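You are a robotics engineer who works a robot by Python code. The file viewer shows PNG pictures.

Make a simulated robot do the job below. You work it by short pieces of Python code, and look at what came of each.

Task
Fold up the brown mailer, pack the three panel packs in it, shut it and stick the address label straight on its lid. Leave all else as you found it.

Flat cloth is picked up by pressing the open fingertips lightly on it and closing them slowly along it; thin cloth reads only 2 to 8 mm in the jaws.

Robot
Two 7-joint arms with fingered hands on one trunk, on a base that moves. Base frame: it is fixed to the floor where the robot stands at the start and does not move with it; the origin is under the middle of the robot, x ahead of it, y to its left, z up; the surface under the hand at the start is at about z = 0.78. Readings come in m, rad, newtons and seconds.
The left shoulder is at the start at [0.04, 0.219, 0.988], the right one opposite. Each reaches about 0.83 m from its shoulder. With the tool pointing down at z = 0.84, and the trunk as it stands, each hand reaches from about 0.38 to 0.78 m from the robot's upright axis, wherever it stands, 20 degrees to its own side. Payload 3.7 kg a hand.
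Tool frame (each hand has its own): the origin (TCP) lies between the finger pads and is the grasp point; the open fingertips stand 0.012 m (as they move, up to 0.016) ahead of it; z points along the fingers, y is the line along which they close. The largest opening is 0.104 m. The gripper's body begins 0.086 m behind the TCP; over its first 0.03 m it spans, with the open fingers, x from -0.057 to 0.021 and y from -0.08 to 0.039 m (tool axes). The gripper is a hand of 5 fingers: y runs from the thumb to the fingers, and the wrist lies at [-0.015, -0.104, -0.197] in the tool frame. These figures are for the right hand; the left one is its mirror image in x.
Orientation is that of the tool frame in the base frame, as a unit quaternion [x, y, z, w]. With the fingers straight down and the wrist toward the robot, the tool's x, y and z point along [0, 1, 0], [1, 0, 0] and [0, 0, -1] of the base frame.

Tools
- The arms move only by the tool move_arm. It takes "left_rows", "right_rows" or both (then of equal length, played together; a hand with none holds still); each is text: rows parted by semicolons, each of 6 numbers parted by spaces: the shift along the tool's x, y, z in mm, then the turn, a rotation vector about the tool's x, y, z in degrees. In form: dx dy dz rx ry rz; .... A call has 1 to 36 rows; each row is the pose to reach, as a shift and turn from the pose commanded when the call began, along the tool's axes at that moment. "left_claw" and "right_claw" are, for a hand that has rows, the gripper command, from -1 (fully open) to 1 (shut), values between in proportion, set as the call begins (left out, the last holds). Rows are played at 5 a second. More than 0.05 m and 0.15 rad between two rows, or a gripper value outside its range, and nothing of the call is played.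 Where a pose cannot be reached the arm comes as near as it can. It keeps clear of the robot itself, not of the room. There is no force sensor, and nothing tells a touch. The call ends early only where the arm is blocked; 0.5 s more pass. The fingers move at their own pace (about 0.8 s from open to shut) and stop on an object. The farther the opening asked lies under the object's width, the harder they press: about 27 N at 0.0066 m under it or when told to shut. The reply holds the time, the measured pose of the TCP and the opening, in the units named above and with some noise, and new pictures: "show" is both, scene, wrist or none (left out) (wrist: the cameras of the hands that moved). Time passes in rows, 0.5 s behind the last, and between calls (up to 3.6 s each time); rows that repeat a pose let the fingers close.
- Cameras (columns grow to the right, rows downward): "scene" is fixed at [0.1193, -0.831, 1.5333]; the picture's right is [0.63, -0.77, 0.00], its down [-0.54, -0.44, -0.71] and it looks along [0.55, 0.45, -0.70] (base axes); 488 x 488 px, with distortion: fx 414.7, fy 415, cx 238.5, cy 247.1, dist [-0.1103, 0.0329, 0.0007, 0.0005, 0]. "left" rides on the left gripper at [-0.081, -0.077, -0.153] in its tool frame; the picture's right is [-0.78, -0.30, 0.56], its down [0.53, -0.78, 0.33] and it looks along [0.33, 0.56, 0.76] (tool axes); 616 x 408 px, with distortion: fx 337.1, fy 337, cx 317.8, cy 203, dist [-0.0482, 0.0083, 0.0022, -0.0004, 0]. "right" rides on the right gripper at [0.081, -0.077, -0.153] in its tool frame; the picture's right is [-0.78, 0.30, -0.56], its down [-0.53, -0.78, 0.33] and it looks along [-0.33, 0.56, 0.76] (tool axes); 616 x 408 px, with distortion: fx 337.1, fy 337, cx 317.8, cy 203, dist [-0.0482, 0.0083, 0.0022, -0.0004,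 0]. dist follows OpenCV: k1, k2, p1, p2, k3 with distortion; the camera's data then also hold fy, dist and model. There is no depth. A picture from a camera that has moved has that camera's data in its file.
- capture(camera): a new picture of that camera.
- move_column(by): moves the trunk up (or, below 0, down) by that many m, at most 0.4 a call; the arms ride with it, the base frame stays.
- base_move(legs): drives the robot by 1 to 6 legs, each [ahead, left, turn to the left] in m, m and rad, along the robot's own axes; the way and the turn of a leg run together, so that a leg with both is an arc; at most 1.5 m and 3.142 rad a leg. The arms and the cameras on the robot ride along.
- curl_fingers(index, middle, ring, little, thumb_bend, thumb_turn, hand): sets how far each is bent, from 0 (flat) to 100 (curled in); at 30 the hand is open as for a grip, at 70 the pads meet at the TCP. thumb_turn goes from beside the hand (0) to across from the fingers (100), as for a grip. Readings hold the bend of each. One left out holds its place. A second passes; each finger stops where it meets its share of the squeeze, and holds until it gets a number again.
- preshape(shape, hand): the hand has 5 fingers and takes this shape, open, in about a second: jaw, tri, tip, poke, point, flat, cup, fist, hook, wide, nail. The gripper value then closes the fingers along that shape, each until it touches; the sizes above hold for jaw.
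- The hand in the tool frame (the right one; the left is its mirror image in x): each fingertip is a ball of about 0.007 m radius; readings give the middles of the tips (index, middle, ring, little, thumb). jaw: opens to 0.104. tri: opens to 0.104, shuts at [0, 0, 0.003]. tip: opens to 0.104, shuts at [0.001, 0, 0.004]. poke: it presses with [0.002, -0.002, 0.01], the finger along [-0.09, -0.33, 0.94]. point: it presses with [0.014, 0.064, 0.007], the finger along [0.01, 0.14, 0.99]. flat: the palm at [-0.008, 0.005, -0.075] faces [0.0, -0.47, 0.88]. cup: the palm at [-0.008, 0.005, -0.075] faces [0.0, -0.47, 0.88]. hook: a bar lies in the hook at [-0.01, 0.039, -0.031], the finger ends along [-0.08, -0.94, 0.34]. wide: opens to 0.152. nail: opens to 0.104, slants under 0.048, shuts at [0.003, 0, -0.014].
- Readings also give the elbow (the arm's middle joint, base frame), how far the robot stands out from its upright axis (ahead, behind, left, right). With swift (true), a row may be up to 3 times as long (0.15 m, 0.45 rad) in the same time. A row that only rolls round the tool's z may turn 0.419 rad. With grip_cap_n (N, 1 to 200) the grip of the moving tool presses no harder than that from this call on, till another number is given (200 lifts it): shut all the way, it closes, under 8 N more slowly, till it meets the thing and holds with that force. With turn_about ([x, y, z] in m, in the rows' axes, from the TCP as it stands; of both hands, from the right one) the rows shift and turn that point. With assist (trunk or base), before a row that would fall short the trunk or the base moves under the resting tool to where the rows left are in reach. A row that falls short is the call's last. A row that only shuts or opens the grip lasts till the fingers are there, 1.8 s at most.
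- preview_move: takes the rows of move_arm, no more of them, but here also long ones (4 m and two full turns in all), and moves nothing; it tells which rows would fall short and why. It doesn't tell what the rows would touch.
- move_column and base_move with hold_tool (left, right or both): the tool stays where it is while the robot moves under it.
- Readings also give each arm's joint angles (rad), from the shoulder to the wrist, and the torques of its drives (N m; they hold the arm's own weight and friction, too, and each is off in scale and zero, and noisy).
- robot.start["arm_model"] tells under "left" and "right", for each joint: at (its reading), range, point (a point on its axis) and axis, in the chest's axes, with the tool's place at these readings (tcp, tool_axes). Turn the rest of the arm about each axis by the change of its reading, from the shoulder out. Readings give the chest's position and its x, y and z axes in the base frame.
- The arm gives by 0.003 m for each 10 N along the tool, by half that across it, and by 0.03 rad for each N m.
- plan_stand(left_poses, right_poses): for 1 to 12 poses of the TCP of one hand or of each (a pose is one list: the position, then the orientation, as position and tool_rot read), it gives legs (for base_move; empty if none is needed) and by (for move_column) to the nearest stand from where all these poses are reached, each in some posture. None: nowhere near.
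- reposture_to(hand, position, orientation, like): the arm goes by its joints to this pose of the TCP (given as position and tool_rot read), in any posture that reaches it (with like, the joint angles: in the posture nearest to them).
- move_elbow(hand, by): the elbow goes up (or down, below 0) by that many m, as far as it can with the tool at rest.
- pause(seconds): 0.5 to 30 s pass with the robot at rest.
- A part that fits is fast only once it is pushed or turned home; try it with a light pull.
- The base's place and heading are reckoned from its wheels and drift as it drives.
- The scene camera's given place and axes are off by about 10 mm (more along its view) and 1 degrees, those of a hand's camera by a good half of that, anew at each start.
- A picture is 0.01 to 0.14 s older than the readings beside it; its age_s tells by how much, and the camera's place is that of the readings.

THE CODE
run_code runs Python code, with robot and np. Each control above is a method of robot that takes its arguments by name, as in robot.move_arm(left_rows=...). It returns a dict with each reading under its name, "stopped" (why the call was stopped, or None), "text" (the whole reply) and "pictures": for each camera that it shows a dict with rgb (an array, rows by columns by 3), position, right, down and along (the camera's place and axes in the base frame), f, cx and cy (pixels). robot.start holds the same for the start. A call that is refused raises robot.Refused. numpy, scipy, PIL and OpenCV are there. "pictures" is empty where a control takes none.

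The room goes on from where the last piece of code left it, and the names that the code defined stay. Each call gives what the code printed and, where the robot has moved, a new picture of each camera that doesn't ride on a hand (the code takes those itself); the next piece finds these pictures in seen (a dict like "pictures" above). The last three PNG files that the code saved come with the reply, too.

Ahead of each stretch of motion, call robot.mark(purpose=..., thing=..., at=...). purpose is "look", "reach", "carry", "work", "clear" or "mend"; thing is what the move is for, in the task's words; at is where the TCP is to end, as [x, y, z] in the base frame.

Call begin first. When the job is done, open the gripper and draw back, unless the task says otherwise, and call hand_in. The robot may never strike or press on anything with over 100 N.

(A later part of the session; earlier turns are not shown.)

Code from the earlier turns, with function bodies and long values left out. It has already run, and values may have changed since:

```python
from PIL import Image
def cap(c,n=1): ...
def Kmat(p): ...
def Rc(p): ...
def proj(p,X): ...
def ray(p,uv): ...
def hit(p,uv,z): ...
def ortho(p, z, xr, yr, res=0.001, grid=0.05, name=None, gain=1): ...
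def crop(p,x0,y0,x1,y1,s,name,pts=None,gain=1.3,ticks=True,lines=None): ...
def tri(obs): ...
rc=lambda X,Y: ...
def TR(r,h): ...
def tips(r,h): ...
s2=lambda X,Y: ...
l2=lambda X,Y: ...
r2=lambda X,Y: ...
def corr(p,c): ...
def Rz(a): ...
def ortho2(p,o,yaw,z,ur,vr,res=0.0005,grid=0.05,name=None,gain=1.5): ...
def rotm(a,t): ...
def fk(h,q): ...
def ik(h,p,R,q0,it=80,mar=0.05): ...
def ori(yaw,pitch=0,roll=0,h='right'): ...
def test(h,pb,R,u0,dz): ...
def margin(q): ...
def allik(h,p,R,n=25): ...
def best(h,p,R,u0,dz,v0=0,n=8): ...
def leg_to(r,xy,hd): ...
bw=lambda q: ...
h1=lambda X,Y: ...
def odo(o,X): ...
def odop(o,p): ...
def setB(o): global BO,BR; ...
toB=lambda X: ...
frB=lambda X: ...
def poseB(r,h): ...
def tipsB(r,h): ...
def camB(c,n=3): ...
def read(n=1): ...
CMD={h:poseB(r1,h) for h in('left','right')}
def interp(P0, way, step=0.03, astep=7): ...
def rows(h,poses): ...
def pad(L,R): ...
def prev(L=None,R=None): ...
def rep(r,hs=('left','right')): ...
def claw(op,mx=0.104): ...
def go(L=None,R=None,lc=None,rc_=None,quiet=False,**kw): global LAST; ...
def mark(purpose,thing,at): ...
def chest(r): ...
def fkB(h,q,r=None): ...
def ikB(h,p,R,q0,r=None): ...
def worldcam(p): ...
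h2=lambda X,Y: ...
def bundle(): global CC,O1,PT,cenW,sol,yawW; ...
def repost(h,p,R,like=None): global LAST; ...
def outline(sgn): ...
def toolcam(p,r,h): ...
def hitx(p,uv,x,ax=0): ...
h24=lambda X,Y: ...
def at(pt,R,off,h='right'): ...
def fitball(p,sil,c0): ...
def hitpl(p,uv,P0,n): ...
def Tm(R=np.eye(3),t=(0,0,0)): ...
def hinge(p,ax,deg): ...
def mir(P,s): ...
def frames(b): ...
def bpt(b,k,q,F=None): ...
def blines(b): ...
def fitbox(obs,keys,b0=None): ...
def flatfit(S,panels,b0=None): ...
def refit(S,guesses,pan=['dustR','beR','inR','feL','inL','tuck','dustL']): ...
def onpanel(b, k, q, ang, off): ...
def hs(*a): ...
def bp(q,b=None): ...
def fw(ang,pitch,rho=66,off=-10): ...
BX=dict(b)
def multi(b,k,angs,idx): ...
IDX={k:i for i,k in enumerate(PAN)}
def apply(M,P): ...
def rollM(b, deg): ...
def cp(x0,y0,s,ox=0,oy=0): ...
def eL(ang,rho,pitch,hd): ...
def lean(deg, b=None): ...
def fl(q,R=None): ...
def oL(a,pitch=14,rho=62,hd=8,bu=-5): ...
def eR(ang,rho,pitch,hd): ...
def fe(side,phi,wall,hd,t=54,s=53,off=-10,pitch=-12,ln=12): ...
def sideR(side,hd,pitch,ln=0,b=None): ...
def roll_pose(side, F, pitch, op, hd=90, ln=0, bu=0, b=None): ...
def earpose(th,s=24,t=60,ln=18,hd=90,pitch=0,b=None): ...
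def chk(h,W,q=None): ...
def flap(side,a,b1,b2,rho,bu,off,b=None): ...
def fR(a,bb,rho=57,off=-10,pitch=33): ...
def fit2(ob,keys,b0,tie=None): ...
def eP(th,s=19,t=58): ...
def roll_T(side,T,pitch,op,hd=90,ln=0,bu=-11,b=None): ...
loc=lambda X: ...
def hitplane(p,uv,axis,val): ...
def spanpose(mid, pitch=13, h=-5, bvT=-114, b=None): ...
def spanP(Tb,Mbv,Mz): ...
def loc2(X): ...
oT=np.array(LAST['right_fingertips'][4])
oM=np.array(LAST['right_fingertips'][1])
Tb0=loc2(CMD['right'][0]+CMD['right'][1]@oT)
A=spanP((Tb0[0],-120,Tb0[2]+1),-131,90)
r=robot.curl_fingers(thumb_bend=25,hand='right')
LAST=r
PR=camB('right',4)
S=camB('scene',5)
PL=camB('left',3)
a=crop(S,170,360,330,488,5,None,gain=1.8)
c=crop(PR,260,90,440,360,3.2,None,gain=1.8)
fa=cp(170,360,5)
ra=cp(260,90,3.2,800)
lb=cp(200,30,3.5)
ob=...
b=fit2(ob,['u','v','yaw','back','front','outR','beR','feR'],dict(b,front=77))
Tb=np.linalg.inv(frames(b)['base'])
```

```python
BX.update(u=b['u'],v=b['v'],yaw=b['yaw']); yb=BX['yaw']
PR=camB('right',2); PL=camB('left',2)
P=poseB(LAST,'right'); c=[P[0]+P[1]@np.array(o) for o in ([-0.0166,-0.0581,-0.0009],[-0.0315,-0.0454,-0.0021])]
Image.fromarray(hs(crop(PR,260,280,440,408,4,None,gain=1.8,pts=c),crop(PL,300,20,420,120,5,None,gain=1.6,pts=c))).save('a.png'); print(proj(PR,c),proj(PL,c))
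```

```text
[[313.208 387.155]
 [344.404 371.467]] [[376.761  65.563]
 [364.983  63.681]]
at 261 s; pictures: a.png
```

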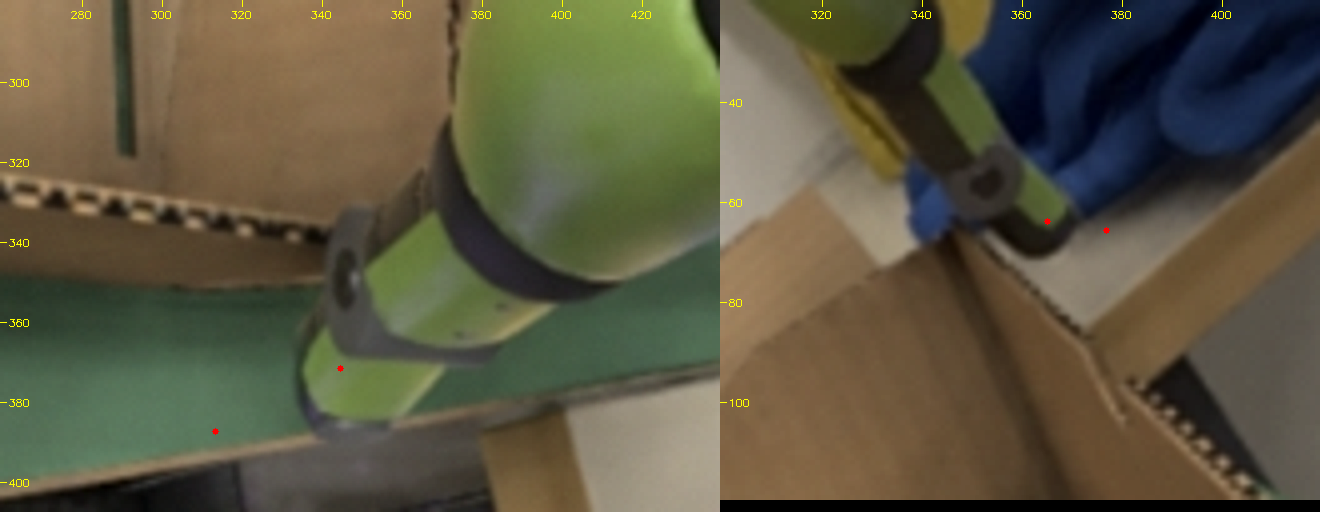

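```python
oT=np.array([-0.0166,-0.0581,-0.0009]); oM=np.array([-0.0099,0.1046,-0.0163])
A=spanP((-110,-116,64),-136.5,100); D=spanP((-105,-116,63),-136.5,86)
Rp=interp(CMD['right'],[A+(2,),D+(3,)]); prev(R=Rp)
r=go(R=Rp); print(r['right_fingertips'],r['right_bend']); print([loc2(x).round(1) for x in tipsB(r,'right')])
PR=camB('right',3); S=camB('scene',3); PL=camB('left',2)
a=crop(S,170,360,330,488,4,None,gain=1.8,lines=[blines(b)[IDX[k]] for k in('beR','feR')]); c=crop(PR,260,60,460,400,2.8,None,gain=1.8,lines=[blines(b)[IDX[k]] for k in('beR','feR','front')],pts=tipsB(r,'right'))
Image.fromarray(hs(a,c,crop(PL,200,30,400,230,3,None,gain=1.6))).save('a.png')
```

```text
[-9.8  7.3] [  48.2 -136.5  100. ]
[-9.6  2.7] [  55.6 -136.5   86. ]
every row is in reach
right fingertips at the last pose, as now bent (base frame): [[0.403, -0.614, 0.867], [0.41, -0.64, 0.87], [0.387, -0.652, 0.868], [0.369, -0.66, 0.888], [0.266, -0.594, 0.848]]
right p [ -99.1 -113.1   63.9] err [ 0.9  0.2 -0.9] [ 0.3  0.3 -0.3] open 0.1263 q [ 1.62  0.71 -1.73  2.19  0.86 -1.6   1.81] elb [-263. -381.  295.]
   tips [[-13.8, -129.8, 83.0], [-3.1, -154.0, 84.4], [-24.4, -169.2, 83.7], [-40.7, -179.7, 103.1], [-153.5, -129.5, 65.2]] tq [12.3 -0.7  5.  -0.7 -1.  -0.1  0. ]
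[[0.0099, 0.0871, -0.0156], [-0.0099, 0.1046, -0.0163], [-0.0308, 0.0889, -0.0163], [-0.0457, 0.0773, -0.0363], [-0.032, -0.0468, -0.0032]] [9.0, 2.0, 8.0, 0.0, 32.0, 100.0]
[array([  42.7, -114.2,   83. ]), array([  56.5, -136.8,   84.4]), array([  37.5, -154.6,   83.7]), array([  22.7, -167.3,  103.1]), array([ -95.8, -132.5,   65.2])]
at 262 s; pictures: scene, a.png
```

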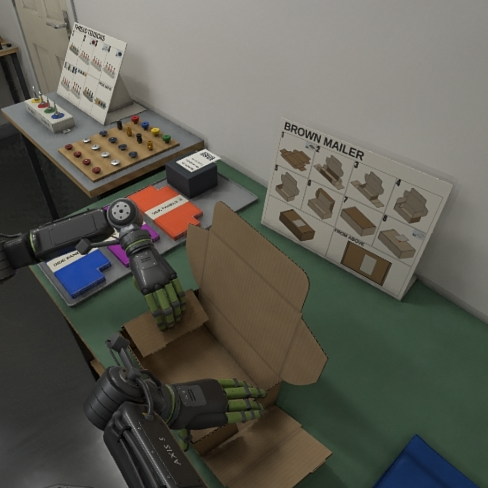

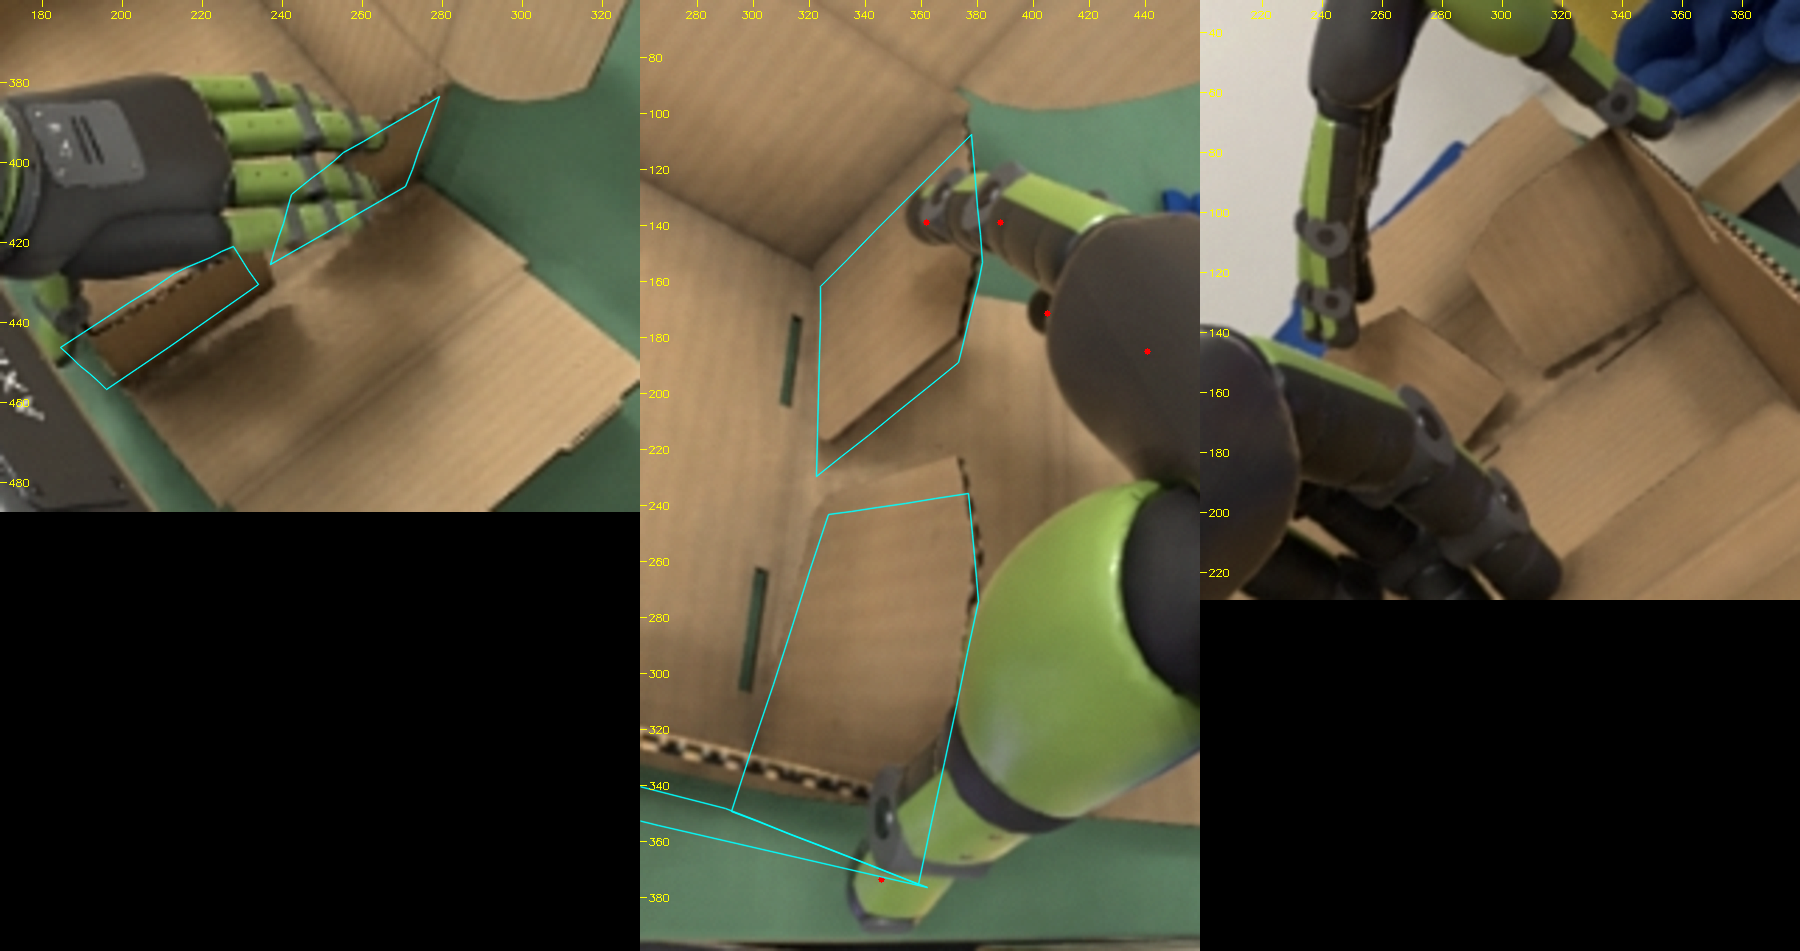

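```python
fa=cp(170,360,4); ra=cp(260,60,2.8,640); lb=cp(200,30,3,1200)
ob=[(PR,'base',(60,-131.3),ra(797,316)),(PR,'base',(26.3,-131.3),ra(786,406)),(PR,'base',(-26.3,-131.3),ra(761,569)),(PR,'base',(-60,-131.3),ra(745,691)),(PR,'base',(80.5,-133),ra(815,267)),(PR,'beR',(84,-212),ra(826,441)),(PR,'back',(158.5,-127),ra(957,89)),(PR,'feR',(-141,-212),ra(959,457)),(PR,'beR',(141,-212),ra(959,333))]
ob+=[(S,'outR',(82,-215),fa(527,262)),(S,'back',(158.5,-134),fa(450,87)),(S,'front',(-158.5,-134),fa(87,334))]
ob+=[(PL,'front',(-158.5,-134),lb(1615,128)),(PL,'beR',(141,-212),lb(1402,308)),(PL,'beR',(84,-212),lb(1505,393)),(PL,'feR',(-84,-212),lb(1535,370)),(PL,'base',(-26.3,-131.3),lb(1598,371)),(PL,'base',(-60,-131.3),lb(1660,321))]
b=fit2(ob,['u','v','yaw','back','front','beR','feR'],dict(b,front=80))
Tb=np.linalg.inv(frames(b)['base']); print([((Tb[:3,:3]@p+Tb[:3,3])*1000).round(1) for p in tipsB(LAST,'right')])
Te=np.linalg.inv(frames(b)['beR']); print(((Te[:3,:3]@tipsB(LAST,'right')[1]+Te[:3,3])*1000).round(1))
X,res=tri([(PR,ra(961,333)),(PL,lb(1402,308))]); print(((Tb[:3,:3]@X+Tb[:3,3])*1000).round(1),res)
Image.fromarray(hs(crop(PR,330,90,420,200,8,None,gain=2,lines=[blines(b)[IDX[k]] for k in('beR',)],pts=tipsB(LAST,'right')),crop(S,240,370,300,420,12,None,gain=2,pts=tipsB(LAST,'right')))).save('a.png')
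```

```text
{'u': -36.2, 'v': -12.0, 'yaw': -6.1, 'back': 78.4, 'front': 80.5, 'beR': 90.2, 'feR': 87.5} res [0.8, 0.0, -0.1, -0.3, 0.1, -0.5, -0.8, -0.4, -1.5, 0.7, -2.0, 3.0, -1.0, 0.7, 0.3, -2.7, 0.1, -0.2, 0.9, 1.3, 0.7, -2.0, 0.1, 0.0, -1.2, -5.8, -1.6, -2.5, 1.4, -4.3, -2.0, -0.7, -0.8, -0.9, -0.1, -1.1]
[array([  34.9, -114.8,   83. ]), array([  48. , -137.7,   84.4]), array([  28.5, -155. ,   83.7]), array([  13.4, -167.2,  103.1]), array([-104.1, -129.4,   65.2])]
[ 156.6 -182.7   -3.9]
[  18.3 -136.8   71.4] [array([-0.7,  1.3]), array([-0.9, -0. ])]
at 262 s; pictures: a.png
```

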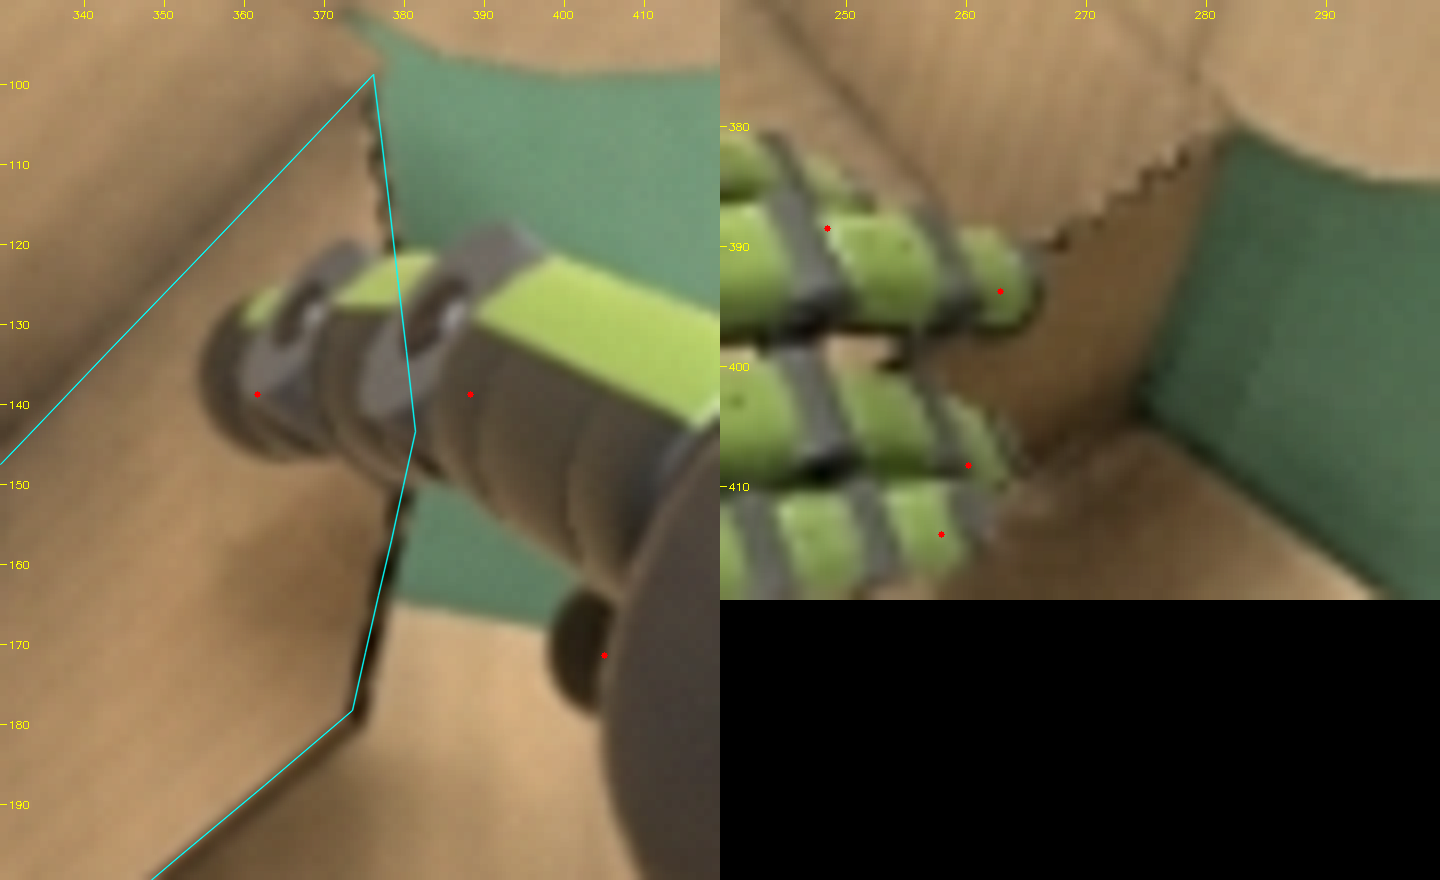

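```python
BX.update(u=b['u'],v=b['v'],yaw=b['yaw']); yb=BX['yaw']
r=robot.curl_fingers(middle=12,thumb_bend=31,hand='right'); LAST=r; print(r['right_fingertips'],r['right_bend']); rep(r); print([loc2(x).round(1) for x in tipsB(r,'right')]); print([loc2(x).round(1) for x in tipsB(r,'left')])
PR=camB('right',3); S=camB('scene',4); PL=camB('left',3)
b=dict(b,back=88,front=88)
a=crop(S,100,200,340,488,3.2,None,gain=1.8,lines=[blines(b)[IDX[k]] for k in('front','beR','back','lid','base','inL')]); c=crop(PR,0,0,470,408,2,None,gain=1.8,lines=[blines(b)[IDX[k]] for k in('front','beR','feR','back')])
Image.fromarray(hs(a,c)).save('a.png'); crop(PL,200,30,520,340,3,'b.png',gain=1.6,lines=[blines(b)[IDX[k]] for k in('front','beR','outL')])
```

```text
[[0.0099, 0.0871, -0.0156], [-0.0105, 0.0894, -0.0047], [-0.0308, 0.0889, -0.0163], [-0.0457, 0.0773, -0.0363], [-0.0326, -0.0438, -0.003]] [9.0, 12.0, 8.0, 0.0, 0.0, 100.0]
left p [-34.3 112.4  61.4] err [ 1.7  0.  -0.7] [-0.1 -0.1  0.3] open 0.0452 q [ 1.07  0.51 -0.88  1.15  2.04 -1.45 -1.32] elb [-253.  393.  158.]
   tips [[-46.4, 84.1, 70.7], [-30.1, 81.3, 70.9], [-12.5, 81.0, 73.2], [3.7, 84.5, 84.2], [-28.5, 138.3, 46.1]] tq [15.   2.8  2.8  3.   1.  -0.1 -0.2]
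right p [ -99.2 -112.8   64. ] err [ 0.8  0.5 -0.8] [ 0.3  0.2 -0.5] open 0.1233 q [ 1.62  0.71 -1.73  2.19  0.86 -1.6   1.81] elb [-263. -381.  295.]
   tips [[-14.0, -129.8, 83.4], [-17.6, -150.1, 72.5], [-24.7, -169.1, 84.0], [-41.2, -179.6, 103.4], [-151.0, -130.5, 65.0]] tq [13.3 -0.6  5.3 -1.  -0.8 -0.3 -0. ]
[array([  34.6, -114.8,   83.4]), array([  33.2, -135.3,   72.5]), array([  28.1, -155. ,   84. ]), array([  12.9, -167.2,  103.4]), array([-101.5, -130.1,   65. ])]
[array([-20.4,  94.4,  70.7]), array([-3.9, 93.4, 70.9]), array([13.6, 95. , 73.2]), array([ 29.3, 100.2,  84.2]), array([ -8.5, 150.2,  46.1])]
at 264 s; pictures: scene, a.png, b.png
```

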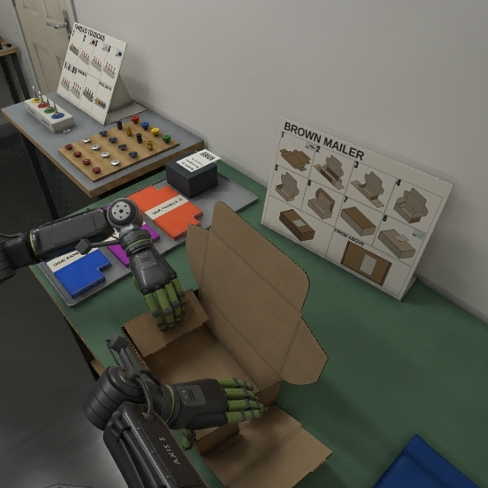

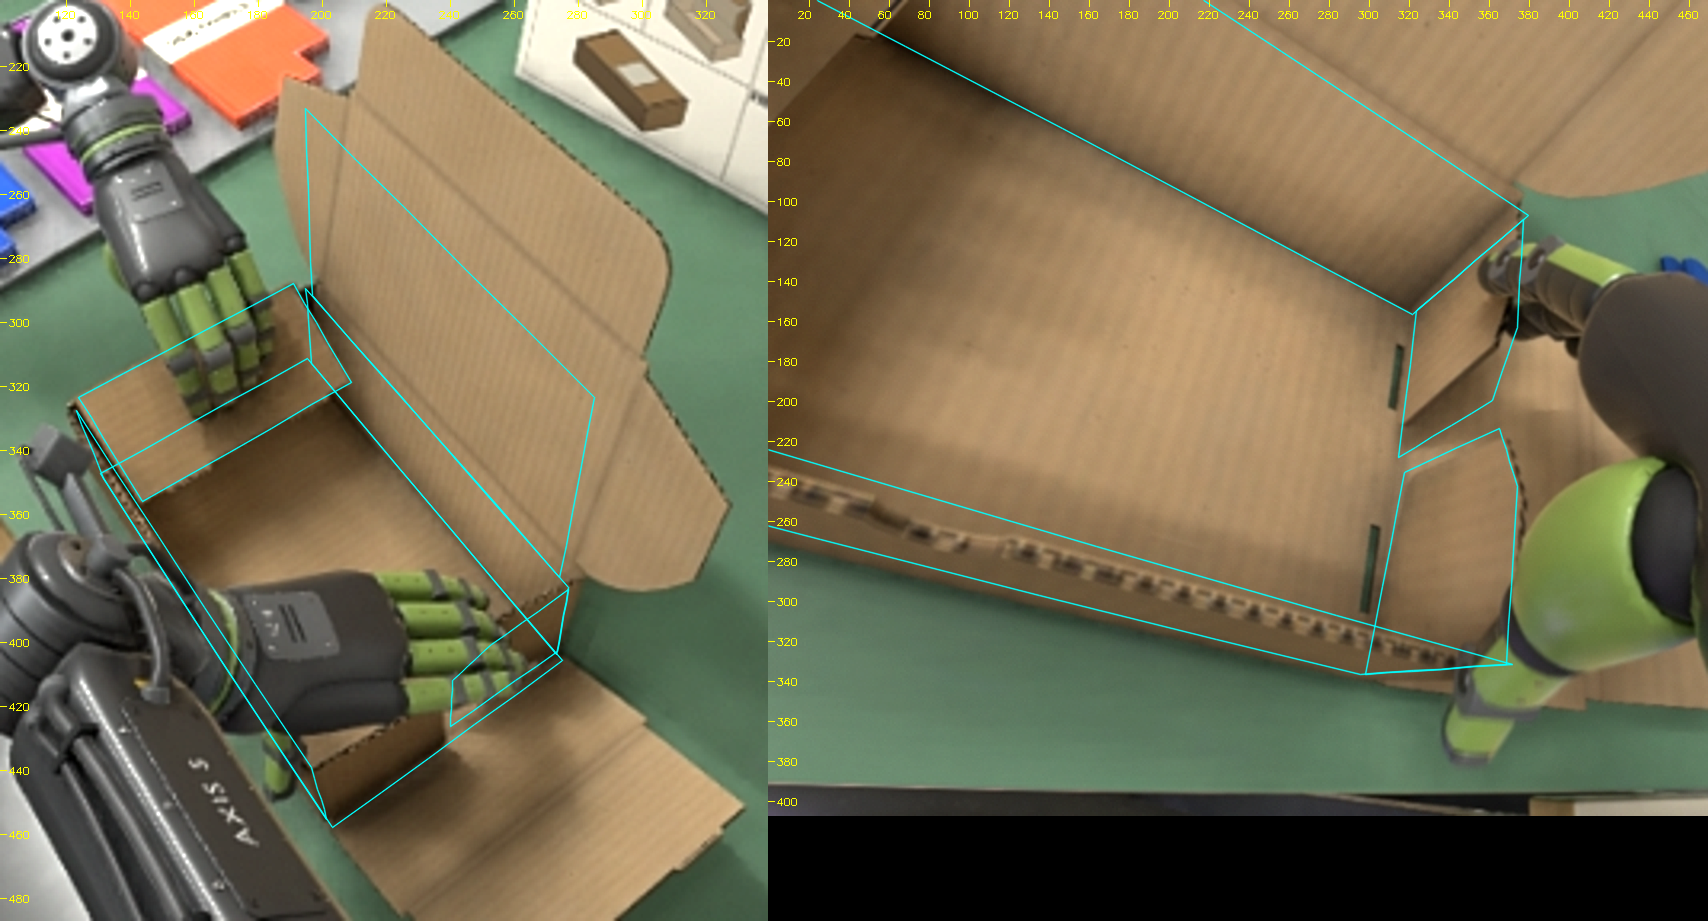

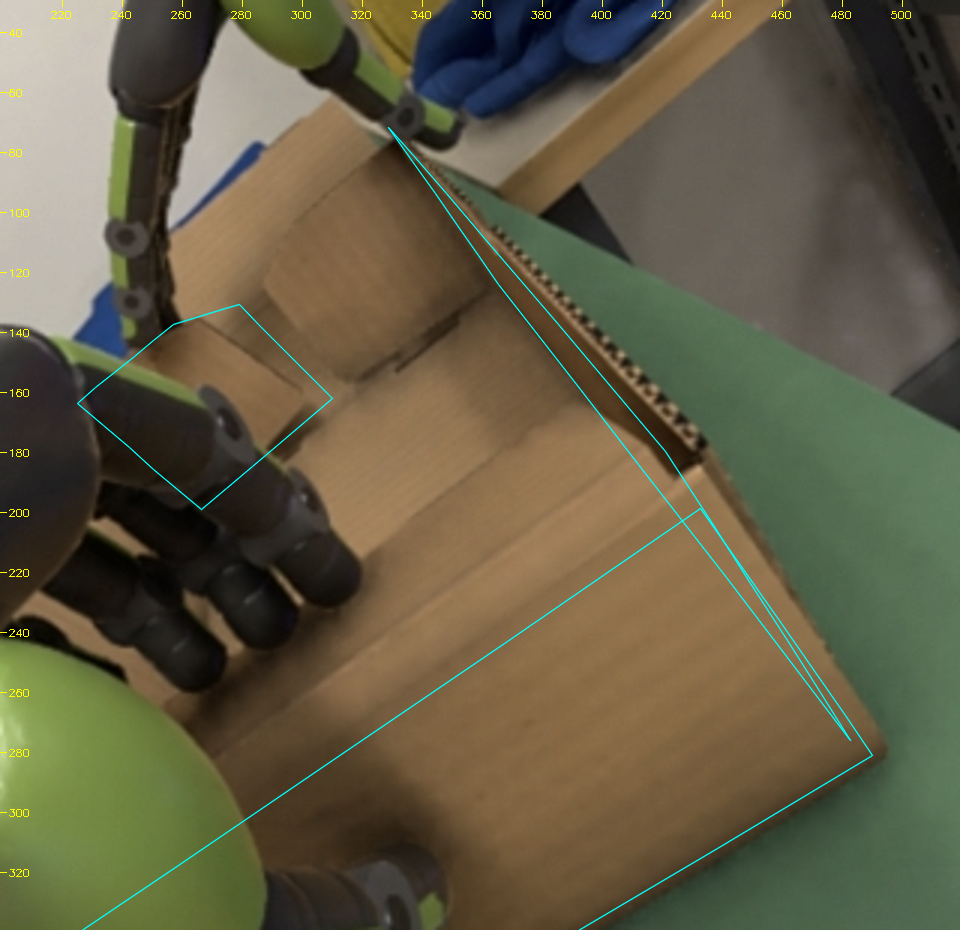

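```python
Lp=interp(CMD['left'],[roll_T('L',T,p,0.046,hd) for T,p,hd in [((150,45),21,89),((150,44),17,89)]],astep=8)
mark('work','brown mailer left side wall',roll_pose('L',(122,35),0,0.013,92)[0])
r=go(L=Lp+Lp[-1:]); rep(r,['right']); print(r['right_fingertips']); print([loc2(x).round(1) for x in tipsB(r,'right')]); print([loc2(x).round(1) for x in tipsB(r,'left')])
PR=camB('right',3); S=camB('scene',4); PL=camB('left',3)
b=dict(b,back=78.5,front=85)
a=crop(S,100,200,340,488,3.2,None,gain=1.8,lines=[blines(b)[IDX[k]] for k in('front','beR','back','lid','base','inL')]); c=crop(PR,0,0,470,408,2,None,gain=1.8,lines=[blines(b)[IDX[k]] for k in('front','beR','feR','back')])
Image.fromarray(hs(a,c)).save('a.png'); crop(PL,200,30,520,340,3,'b.png',gain=1.6)
```

```text
left p [-32.9 110.2  56.8] err [ 0.6 -0.6  0.7] [-0.4  0.   0. ] open 0.0516 q [ 1.08  0.56 -0.93  1.3   1.91 -1.32 -1.12] elb [-261.  405.  165.]
   tips [[-42.5, 76.5, 64.0], [-24.9, 75.9, 63.4], [-7.4, 77.3, 66.6], [7.7, 76.9, 78.8], [-29.6, 141.0, 44.3]] tq [13.7  3.8  2.7  3.   0.4  0.2 -0.1]
right p [ -98.8 -113.    63.6] err [ 1.2  0.3 -1.2] [ 0.3  0.2 -0.3] open 0.113 q [ 1.62  0.71 -1.73  2.19  0.85 -1.6   1.81] elb [-263. -381.  295.]
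   tips [[-13.5, -129.7, 83.0], [-17.0, -149.9, 72.1], [-24.1, -169.0, 83.6], [-40.5, -179.5, 103.0], [-140.7, -132.2, 63.4]] tq [13.4 -0.6  5.4 -0.2 -1.  -0.2  0. ]
[[0.0099, 0.0871, -0.0156], [-0.0105, 0.0894, -0.0047], [-0.0308, 0.0889, -0.0163], [-0.0457, 0.0773, -0.0363], [-0.031, -0.0341, -0.0013]]
[array([  35.1, -114.6,   83. ]), array([  33.7, -135.1,   72.1]), array([  28.7, -154.9,   83.6]), array([  13.6, -167.1,  103. ]), array([ -91.1, -130.7,   63.4])]
[array([-15.8,  87.3,  64. ]), array([ 1.8, 88.6, 63.4]), array([19. , 91.9, 66.6]), array([34.1, 93. , 78.8]), array([ -9.8, 152.8,  44.3])]
at 265 s; pictures: scene, a.png, b.png
```

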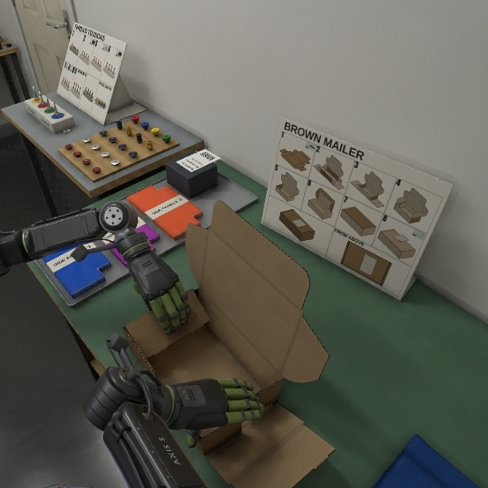

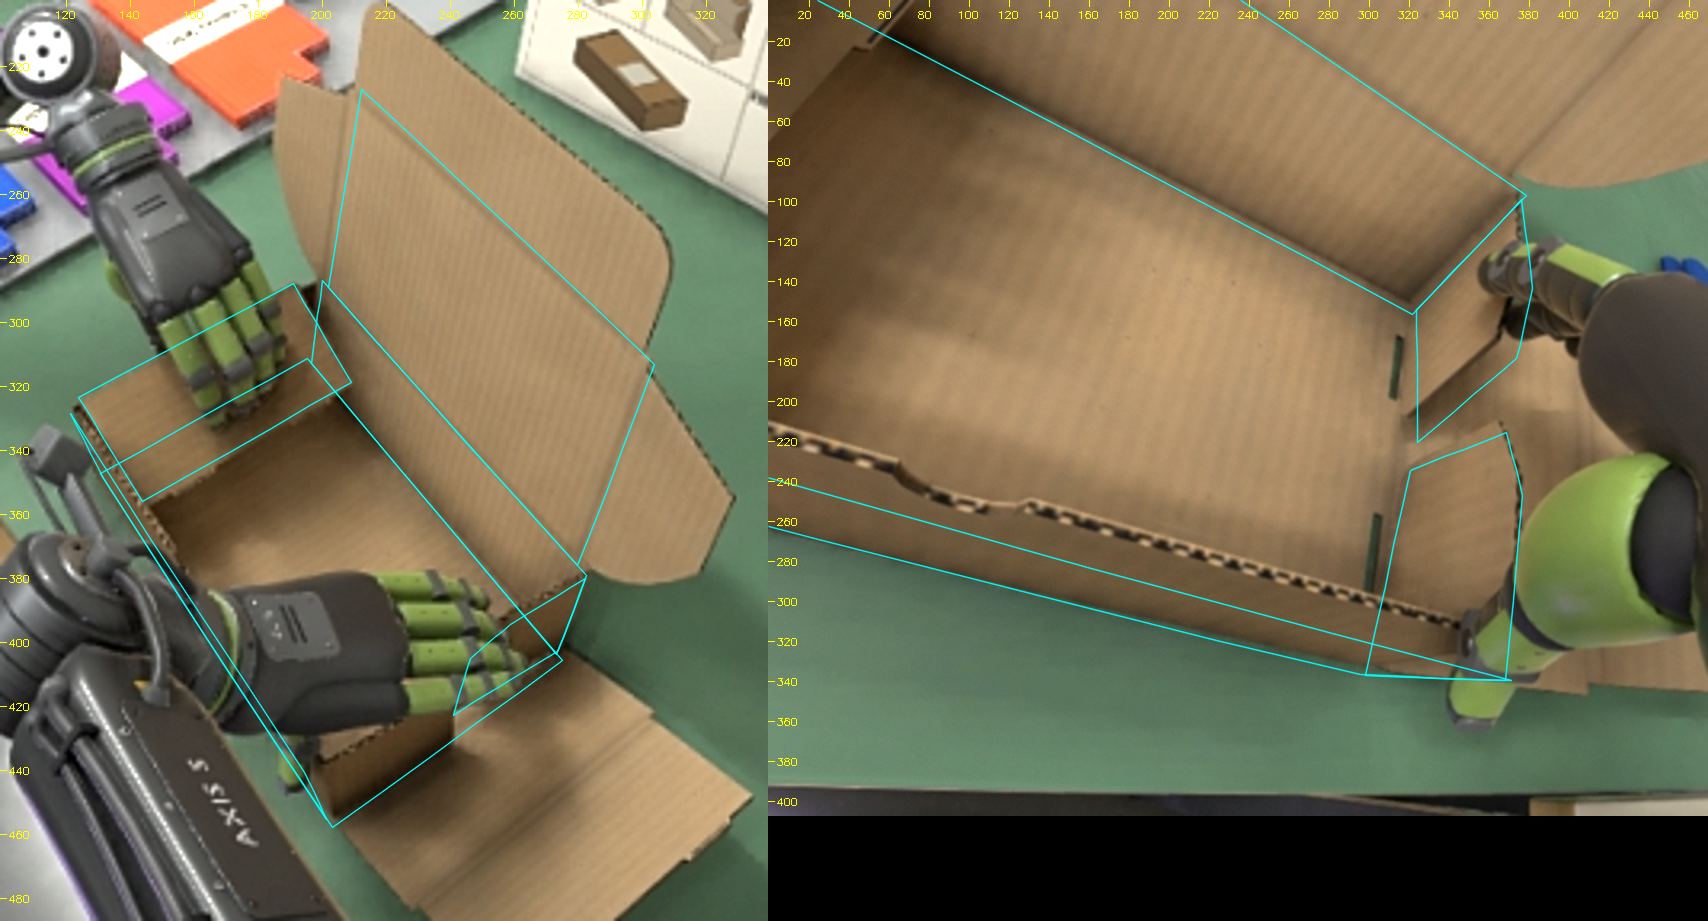

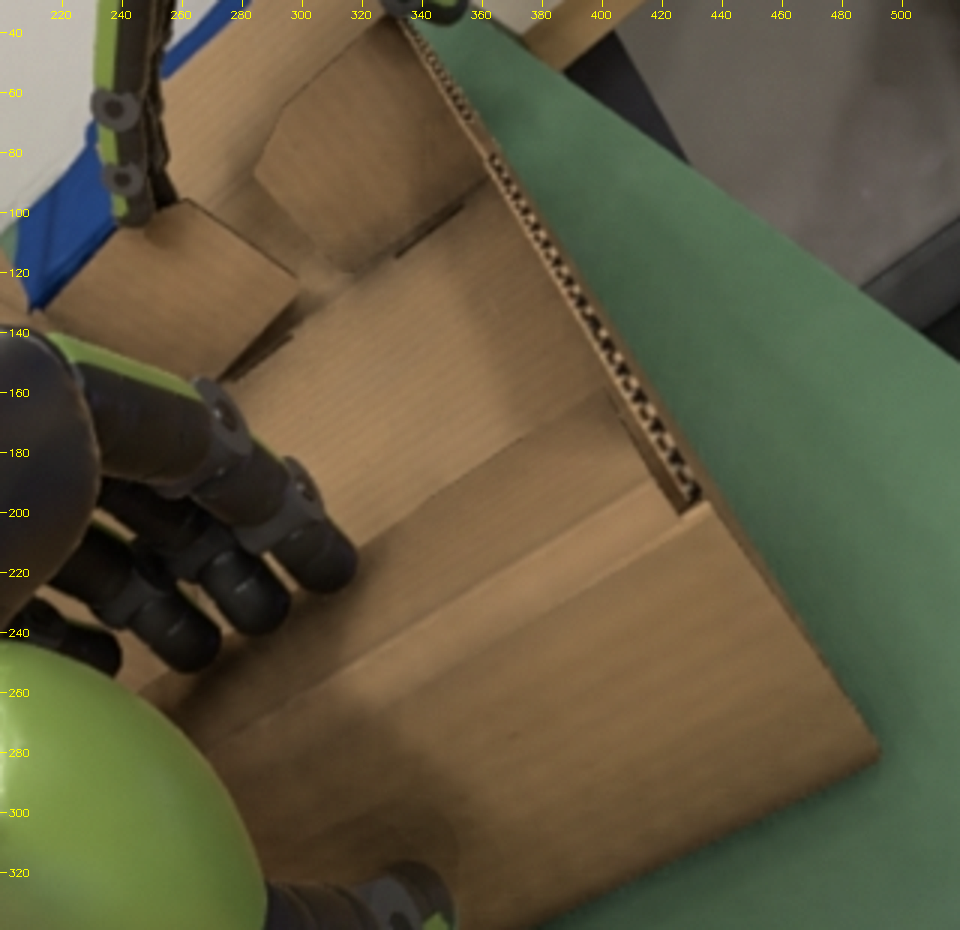

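```python
Lp=interp(CMD['left'],[roll_T('L',T,p,0.036,hd) for T,p,hd in [((152,43),13,89),((151,42),8,90)]],astep=8)
r=go(L=Lp+Lp[-1:],lc=claw(0.036)); rep(r,['right']); print(r['left_bend']); print([loc2(x).round(1) for x in tipsB(r,'left')])
PR=camB('right',3); S=camB('scene',4); PL=camB('left',3)
b=dict(b,back=78.5,front=90,outL=90,topL=72,inL=72)
a=crop(S,100,200,340,488,3.2,None,gain=1.8,lines=[blines(b)[IDX[k]] for k in('front','beR','back','lid','base','inL')]); c=crop(PR,0,0,470,408,2,None,gain=1.8,lines=[blines(b)[IDX[k]] for k in('front','beR','feR','back')])
Image.fromarray(hs(a,c)).save('a.png'); crop(PL,200,0,520,340,3,'b.png',gain=1.6)
```

```text
left p [-31.9 112.2  56.1] err [ 1.7 -3.   7.2] [-1.  -0.3  0.1] open 0.0485 q [ 1.15  0.54 -1.    1.31  1.81 -1.36 -1.05] elb [-247.  398.  176.]
   tips [[-42.3, 78.0, 58.2], [-24.7, 75.2, 58.6], [-7.6, 77.9, 60.7], [8.0, 78.4, 73.2], [-28.9, 136.0, 49.8]] tq [10.3  4.6  0.   0.2 -1.3 -0.6 -0.2]
right p [ -99.5 -113.3   63.7] err [ 0.5  0.  -1.1] [ 0.4  0.1 -0.2] open 0.1088 q [ 1.62  0.71 -1.73  2.19  0.85 -1.6   1.81] elb [-264. -379.  294.]
   tips [[-14.2, -129.9, 83.2], [-17.7, -150.1, 72.3], [-24.8, -169.3, 83.7], [-41.2, -179.8, 103.1], [-136.6, -132.9, 63.8]] tq [13.1 -0.4  5.6 -0.7 -1.1 -0.   0. ]
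[49.0, 48.0, 52.0, 53.0, 56.0, 100.0]
[array([-15.7,  88.8,  58.2]), array([ 2.1, 87.9, 58.6]), array([18.8, 92.4, 60.7]), array([34.3, 94.5, 73.2]), array([ -8.6, 147.9,  49.8])]
at 266 s; pictures: scene, a.png, b.png
```

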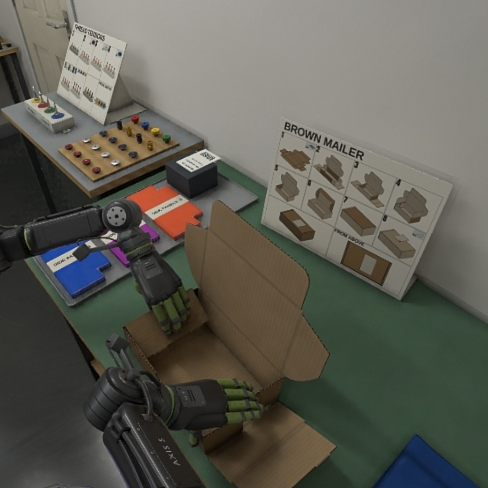

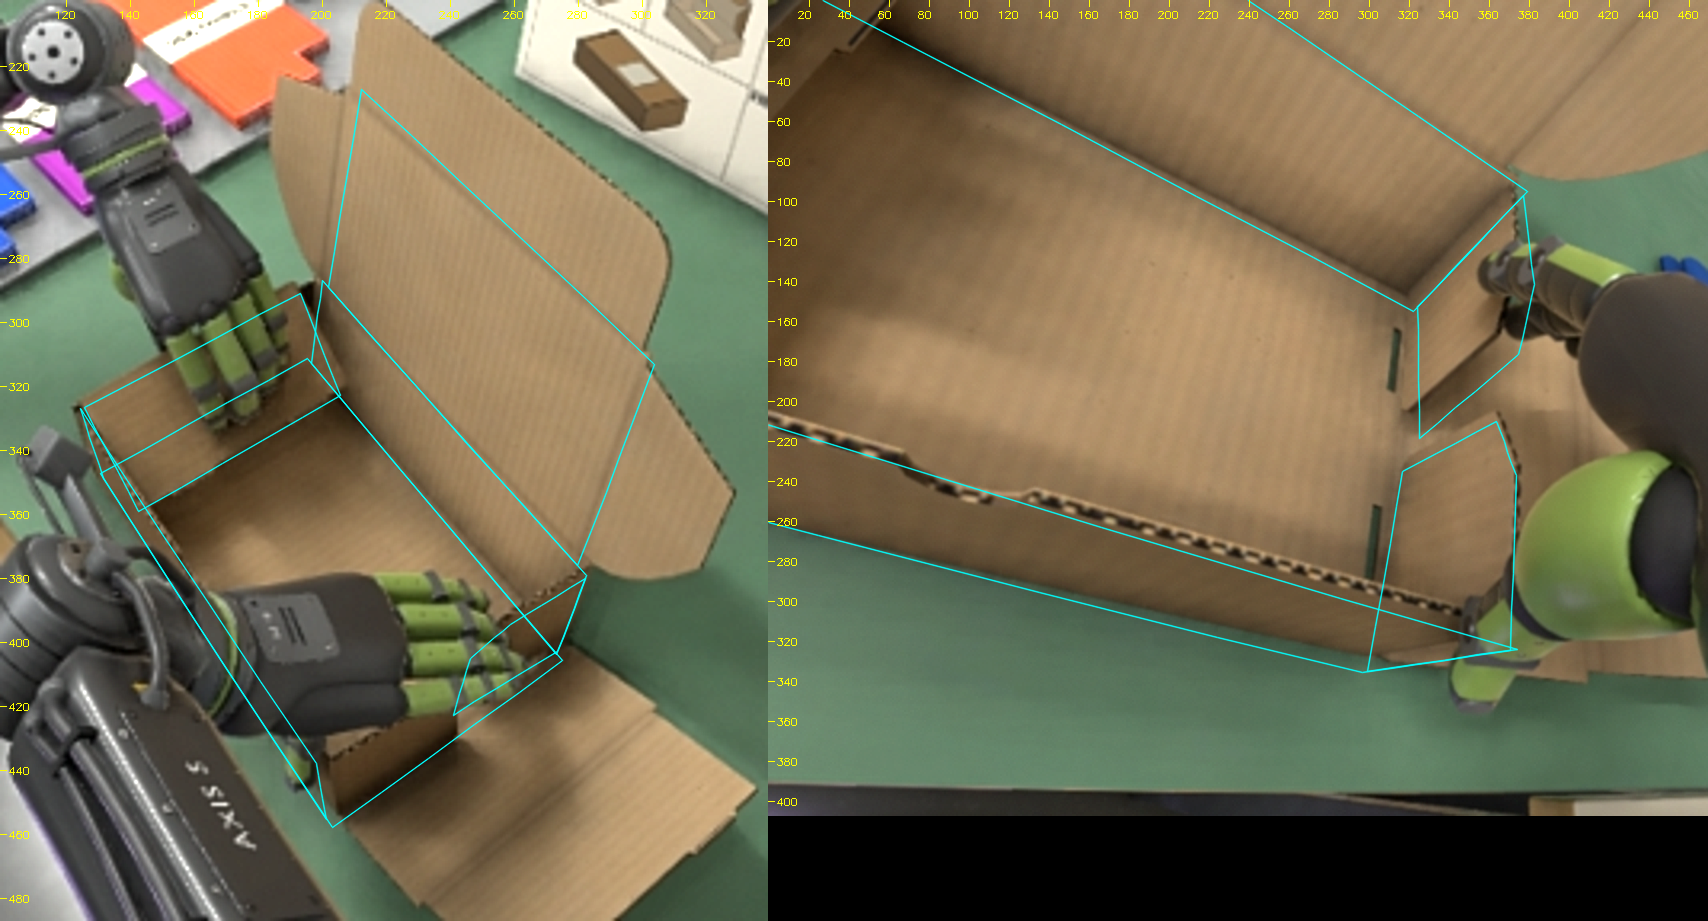

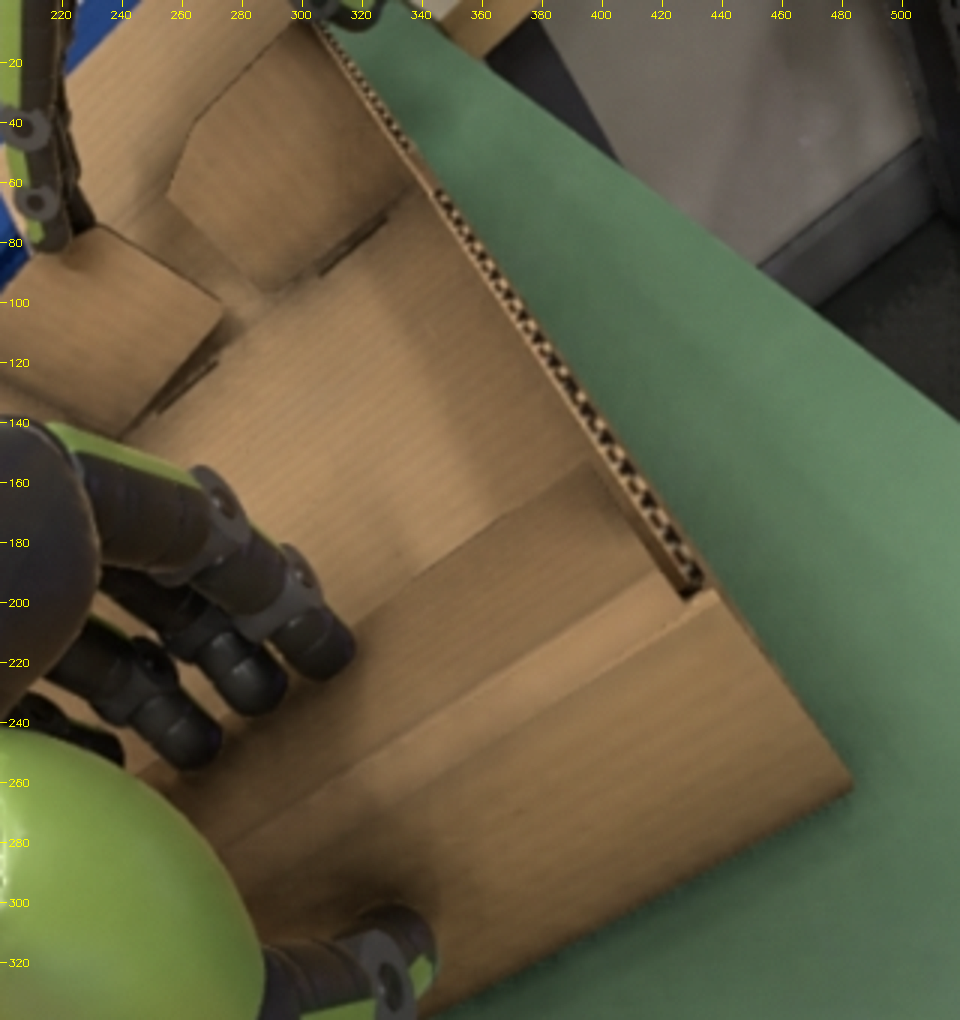

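```python
mark('mend','brown mailer back wall',CMD['right'][0]+[0.004,0.004,0.004])
r=robot.curl_fingers(middle=2,hand='right'); LAST=r; print(r['right_fingertips'])
oT=np.array(LAST['right_fingertips'][4]); oM=np.array([-0.0099,0.1046,-0.0163])
Tb0=loc2(CMD['right'][0]+CMD['right'][1]@oT); print(Tb0)
A=spanP((Tb0[0]+1,Tb0[1]+2,Tb0[2]+1),-137,93); B_=spanP((Tb0[0]+4,Tb0[1]+5,Tb0[2]),-132,92)
r=go(R=interp(CMD['right'],[A+(2,),B_+(2,)])); print(r['right_fingertips']); print([loc2(x).round(1) for x in tipsB(r,'right')])
PR=camB('right',5); S=camB('scene',8); PL=camB('left',3)
Image.fromarray(hs(crop(PR,300,70,420,230,6,None,gain=2,pts=tipsB(LAST,'right')),crop(S,235,365,300,425,12,None,gain=2,pts=tipsB(LAST,'right')))).save('a.png')
crop(PL,180,0,400,180,4,'b.png',gain=1.7,pts=tipsB(LAST,'right'))
```

```text
[[0.0099, 0.0871, -0.0156], [-0.011, 0.103, -0.0164], [-0.0308, 0.0889, -0.0163], [-0.0457, 0.0773, -0.0363], [-0.0299, -0.0294, -0.0015]]
[ -87.345 -131.201   64.943]
[-12.    5.3] [  47. -137.   93.]
[-11.1   5.3] [  50.1 -132.    92. ]
right p [ -96.1 -108.3   65.5] err [-0.6  0.4 -0.6] [ 0.2  0.3 -0.6] open 0.1083 q [ 1.61  0.68 -1.74  2.19  0.81 -1.63  1.84] elb [-259. -375.  293.]
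   tips [[-11.8, -125.1, 88.6], [-3.2, -149.8, 90.8], [-22.6, -164.4, 89.4], [-39.9, -174.5, 108.3], [-132.5, -129.4, 64.8]] tq [13.  -0.9  6.  -0.4 -1.2  0.3  0.1]
[[0.0099, 0.0871, -0.0156], [-0.011, 0.103, -0.0164], [-0.0308, 0.0889, -0.0163], [-0.0457, 0.0773, -0.0363], [-0.0313, -0.0281, -0.0018]]
[array([  36.3, -109.9,   88.6]), array([  47.5, -133.6,   90.8]), array([  29.7, -150.1,   89.4]), array([  13.7, -162. ,  108.3]), array([ -83.3, -127.1,   64.8])]
at 268 s; pictures: scene, a.png, b.png
```

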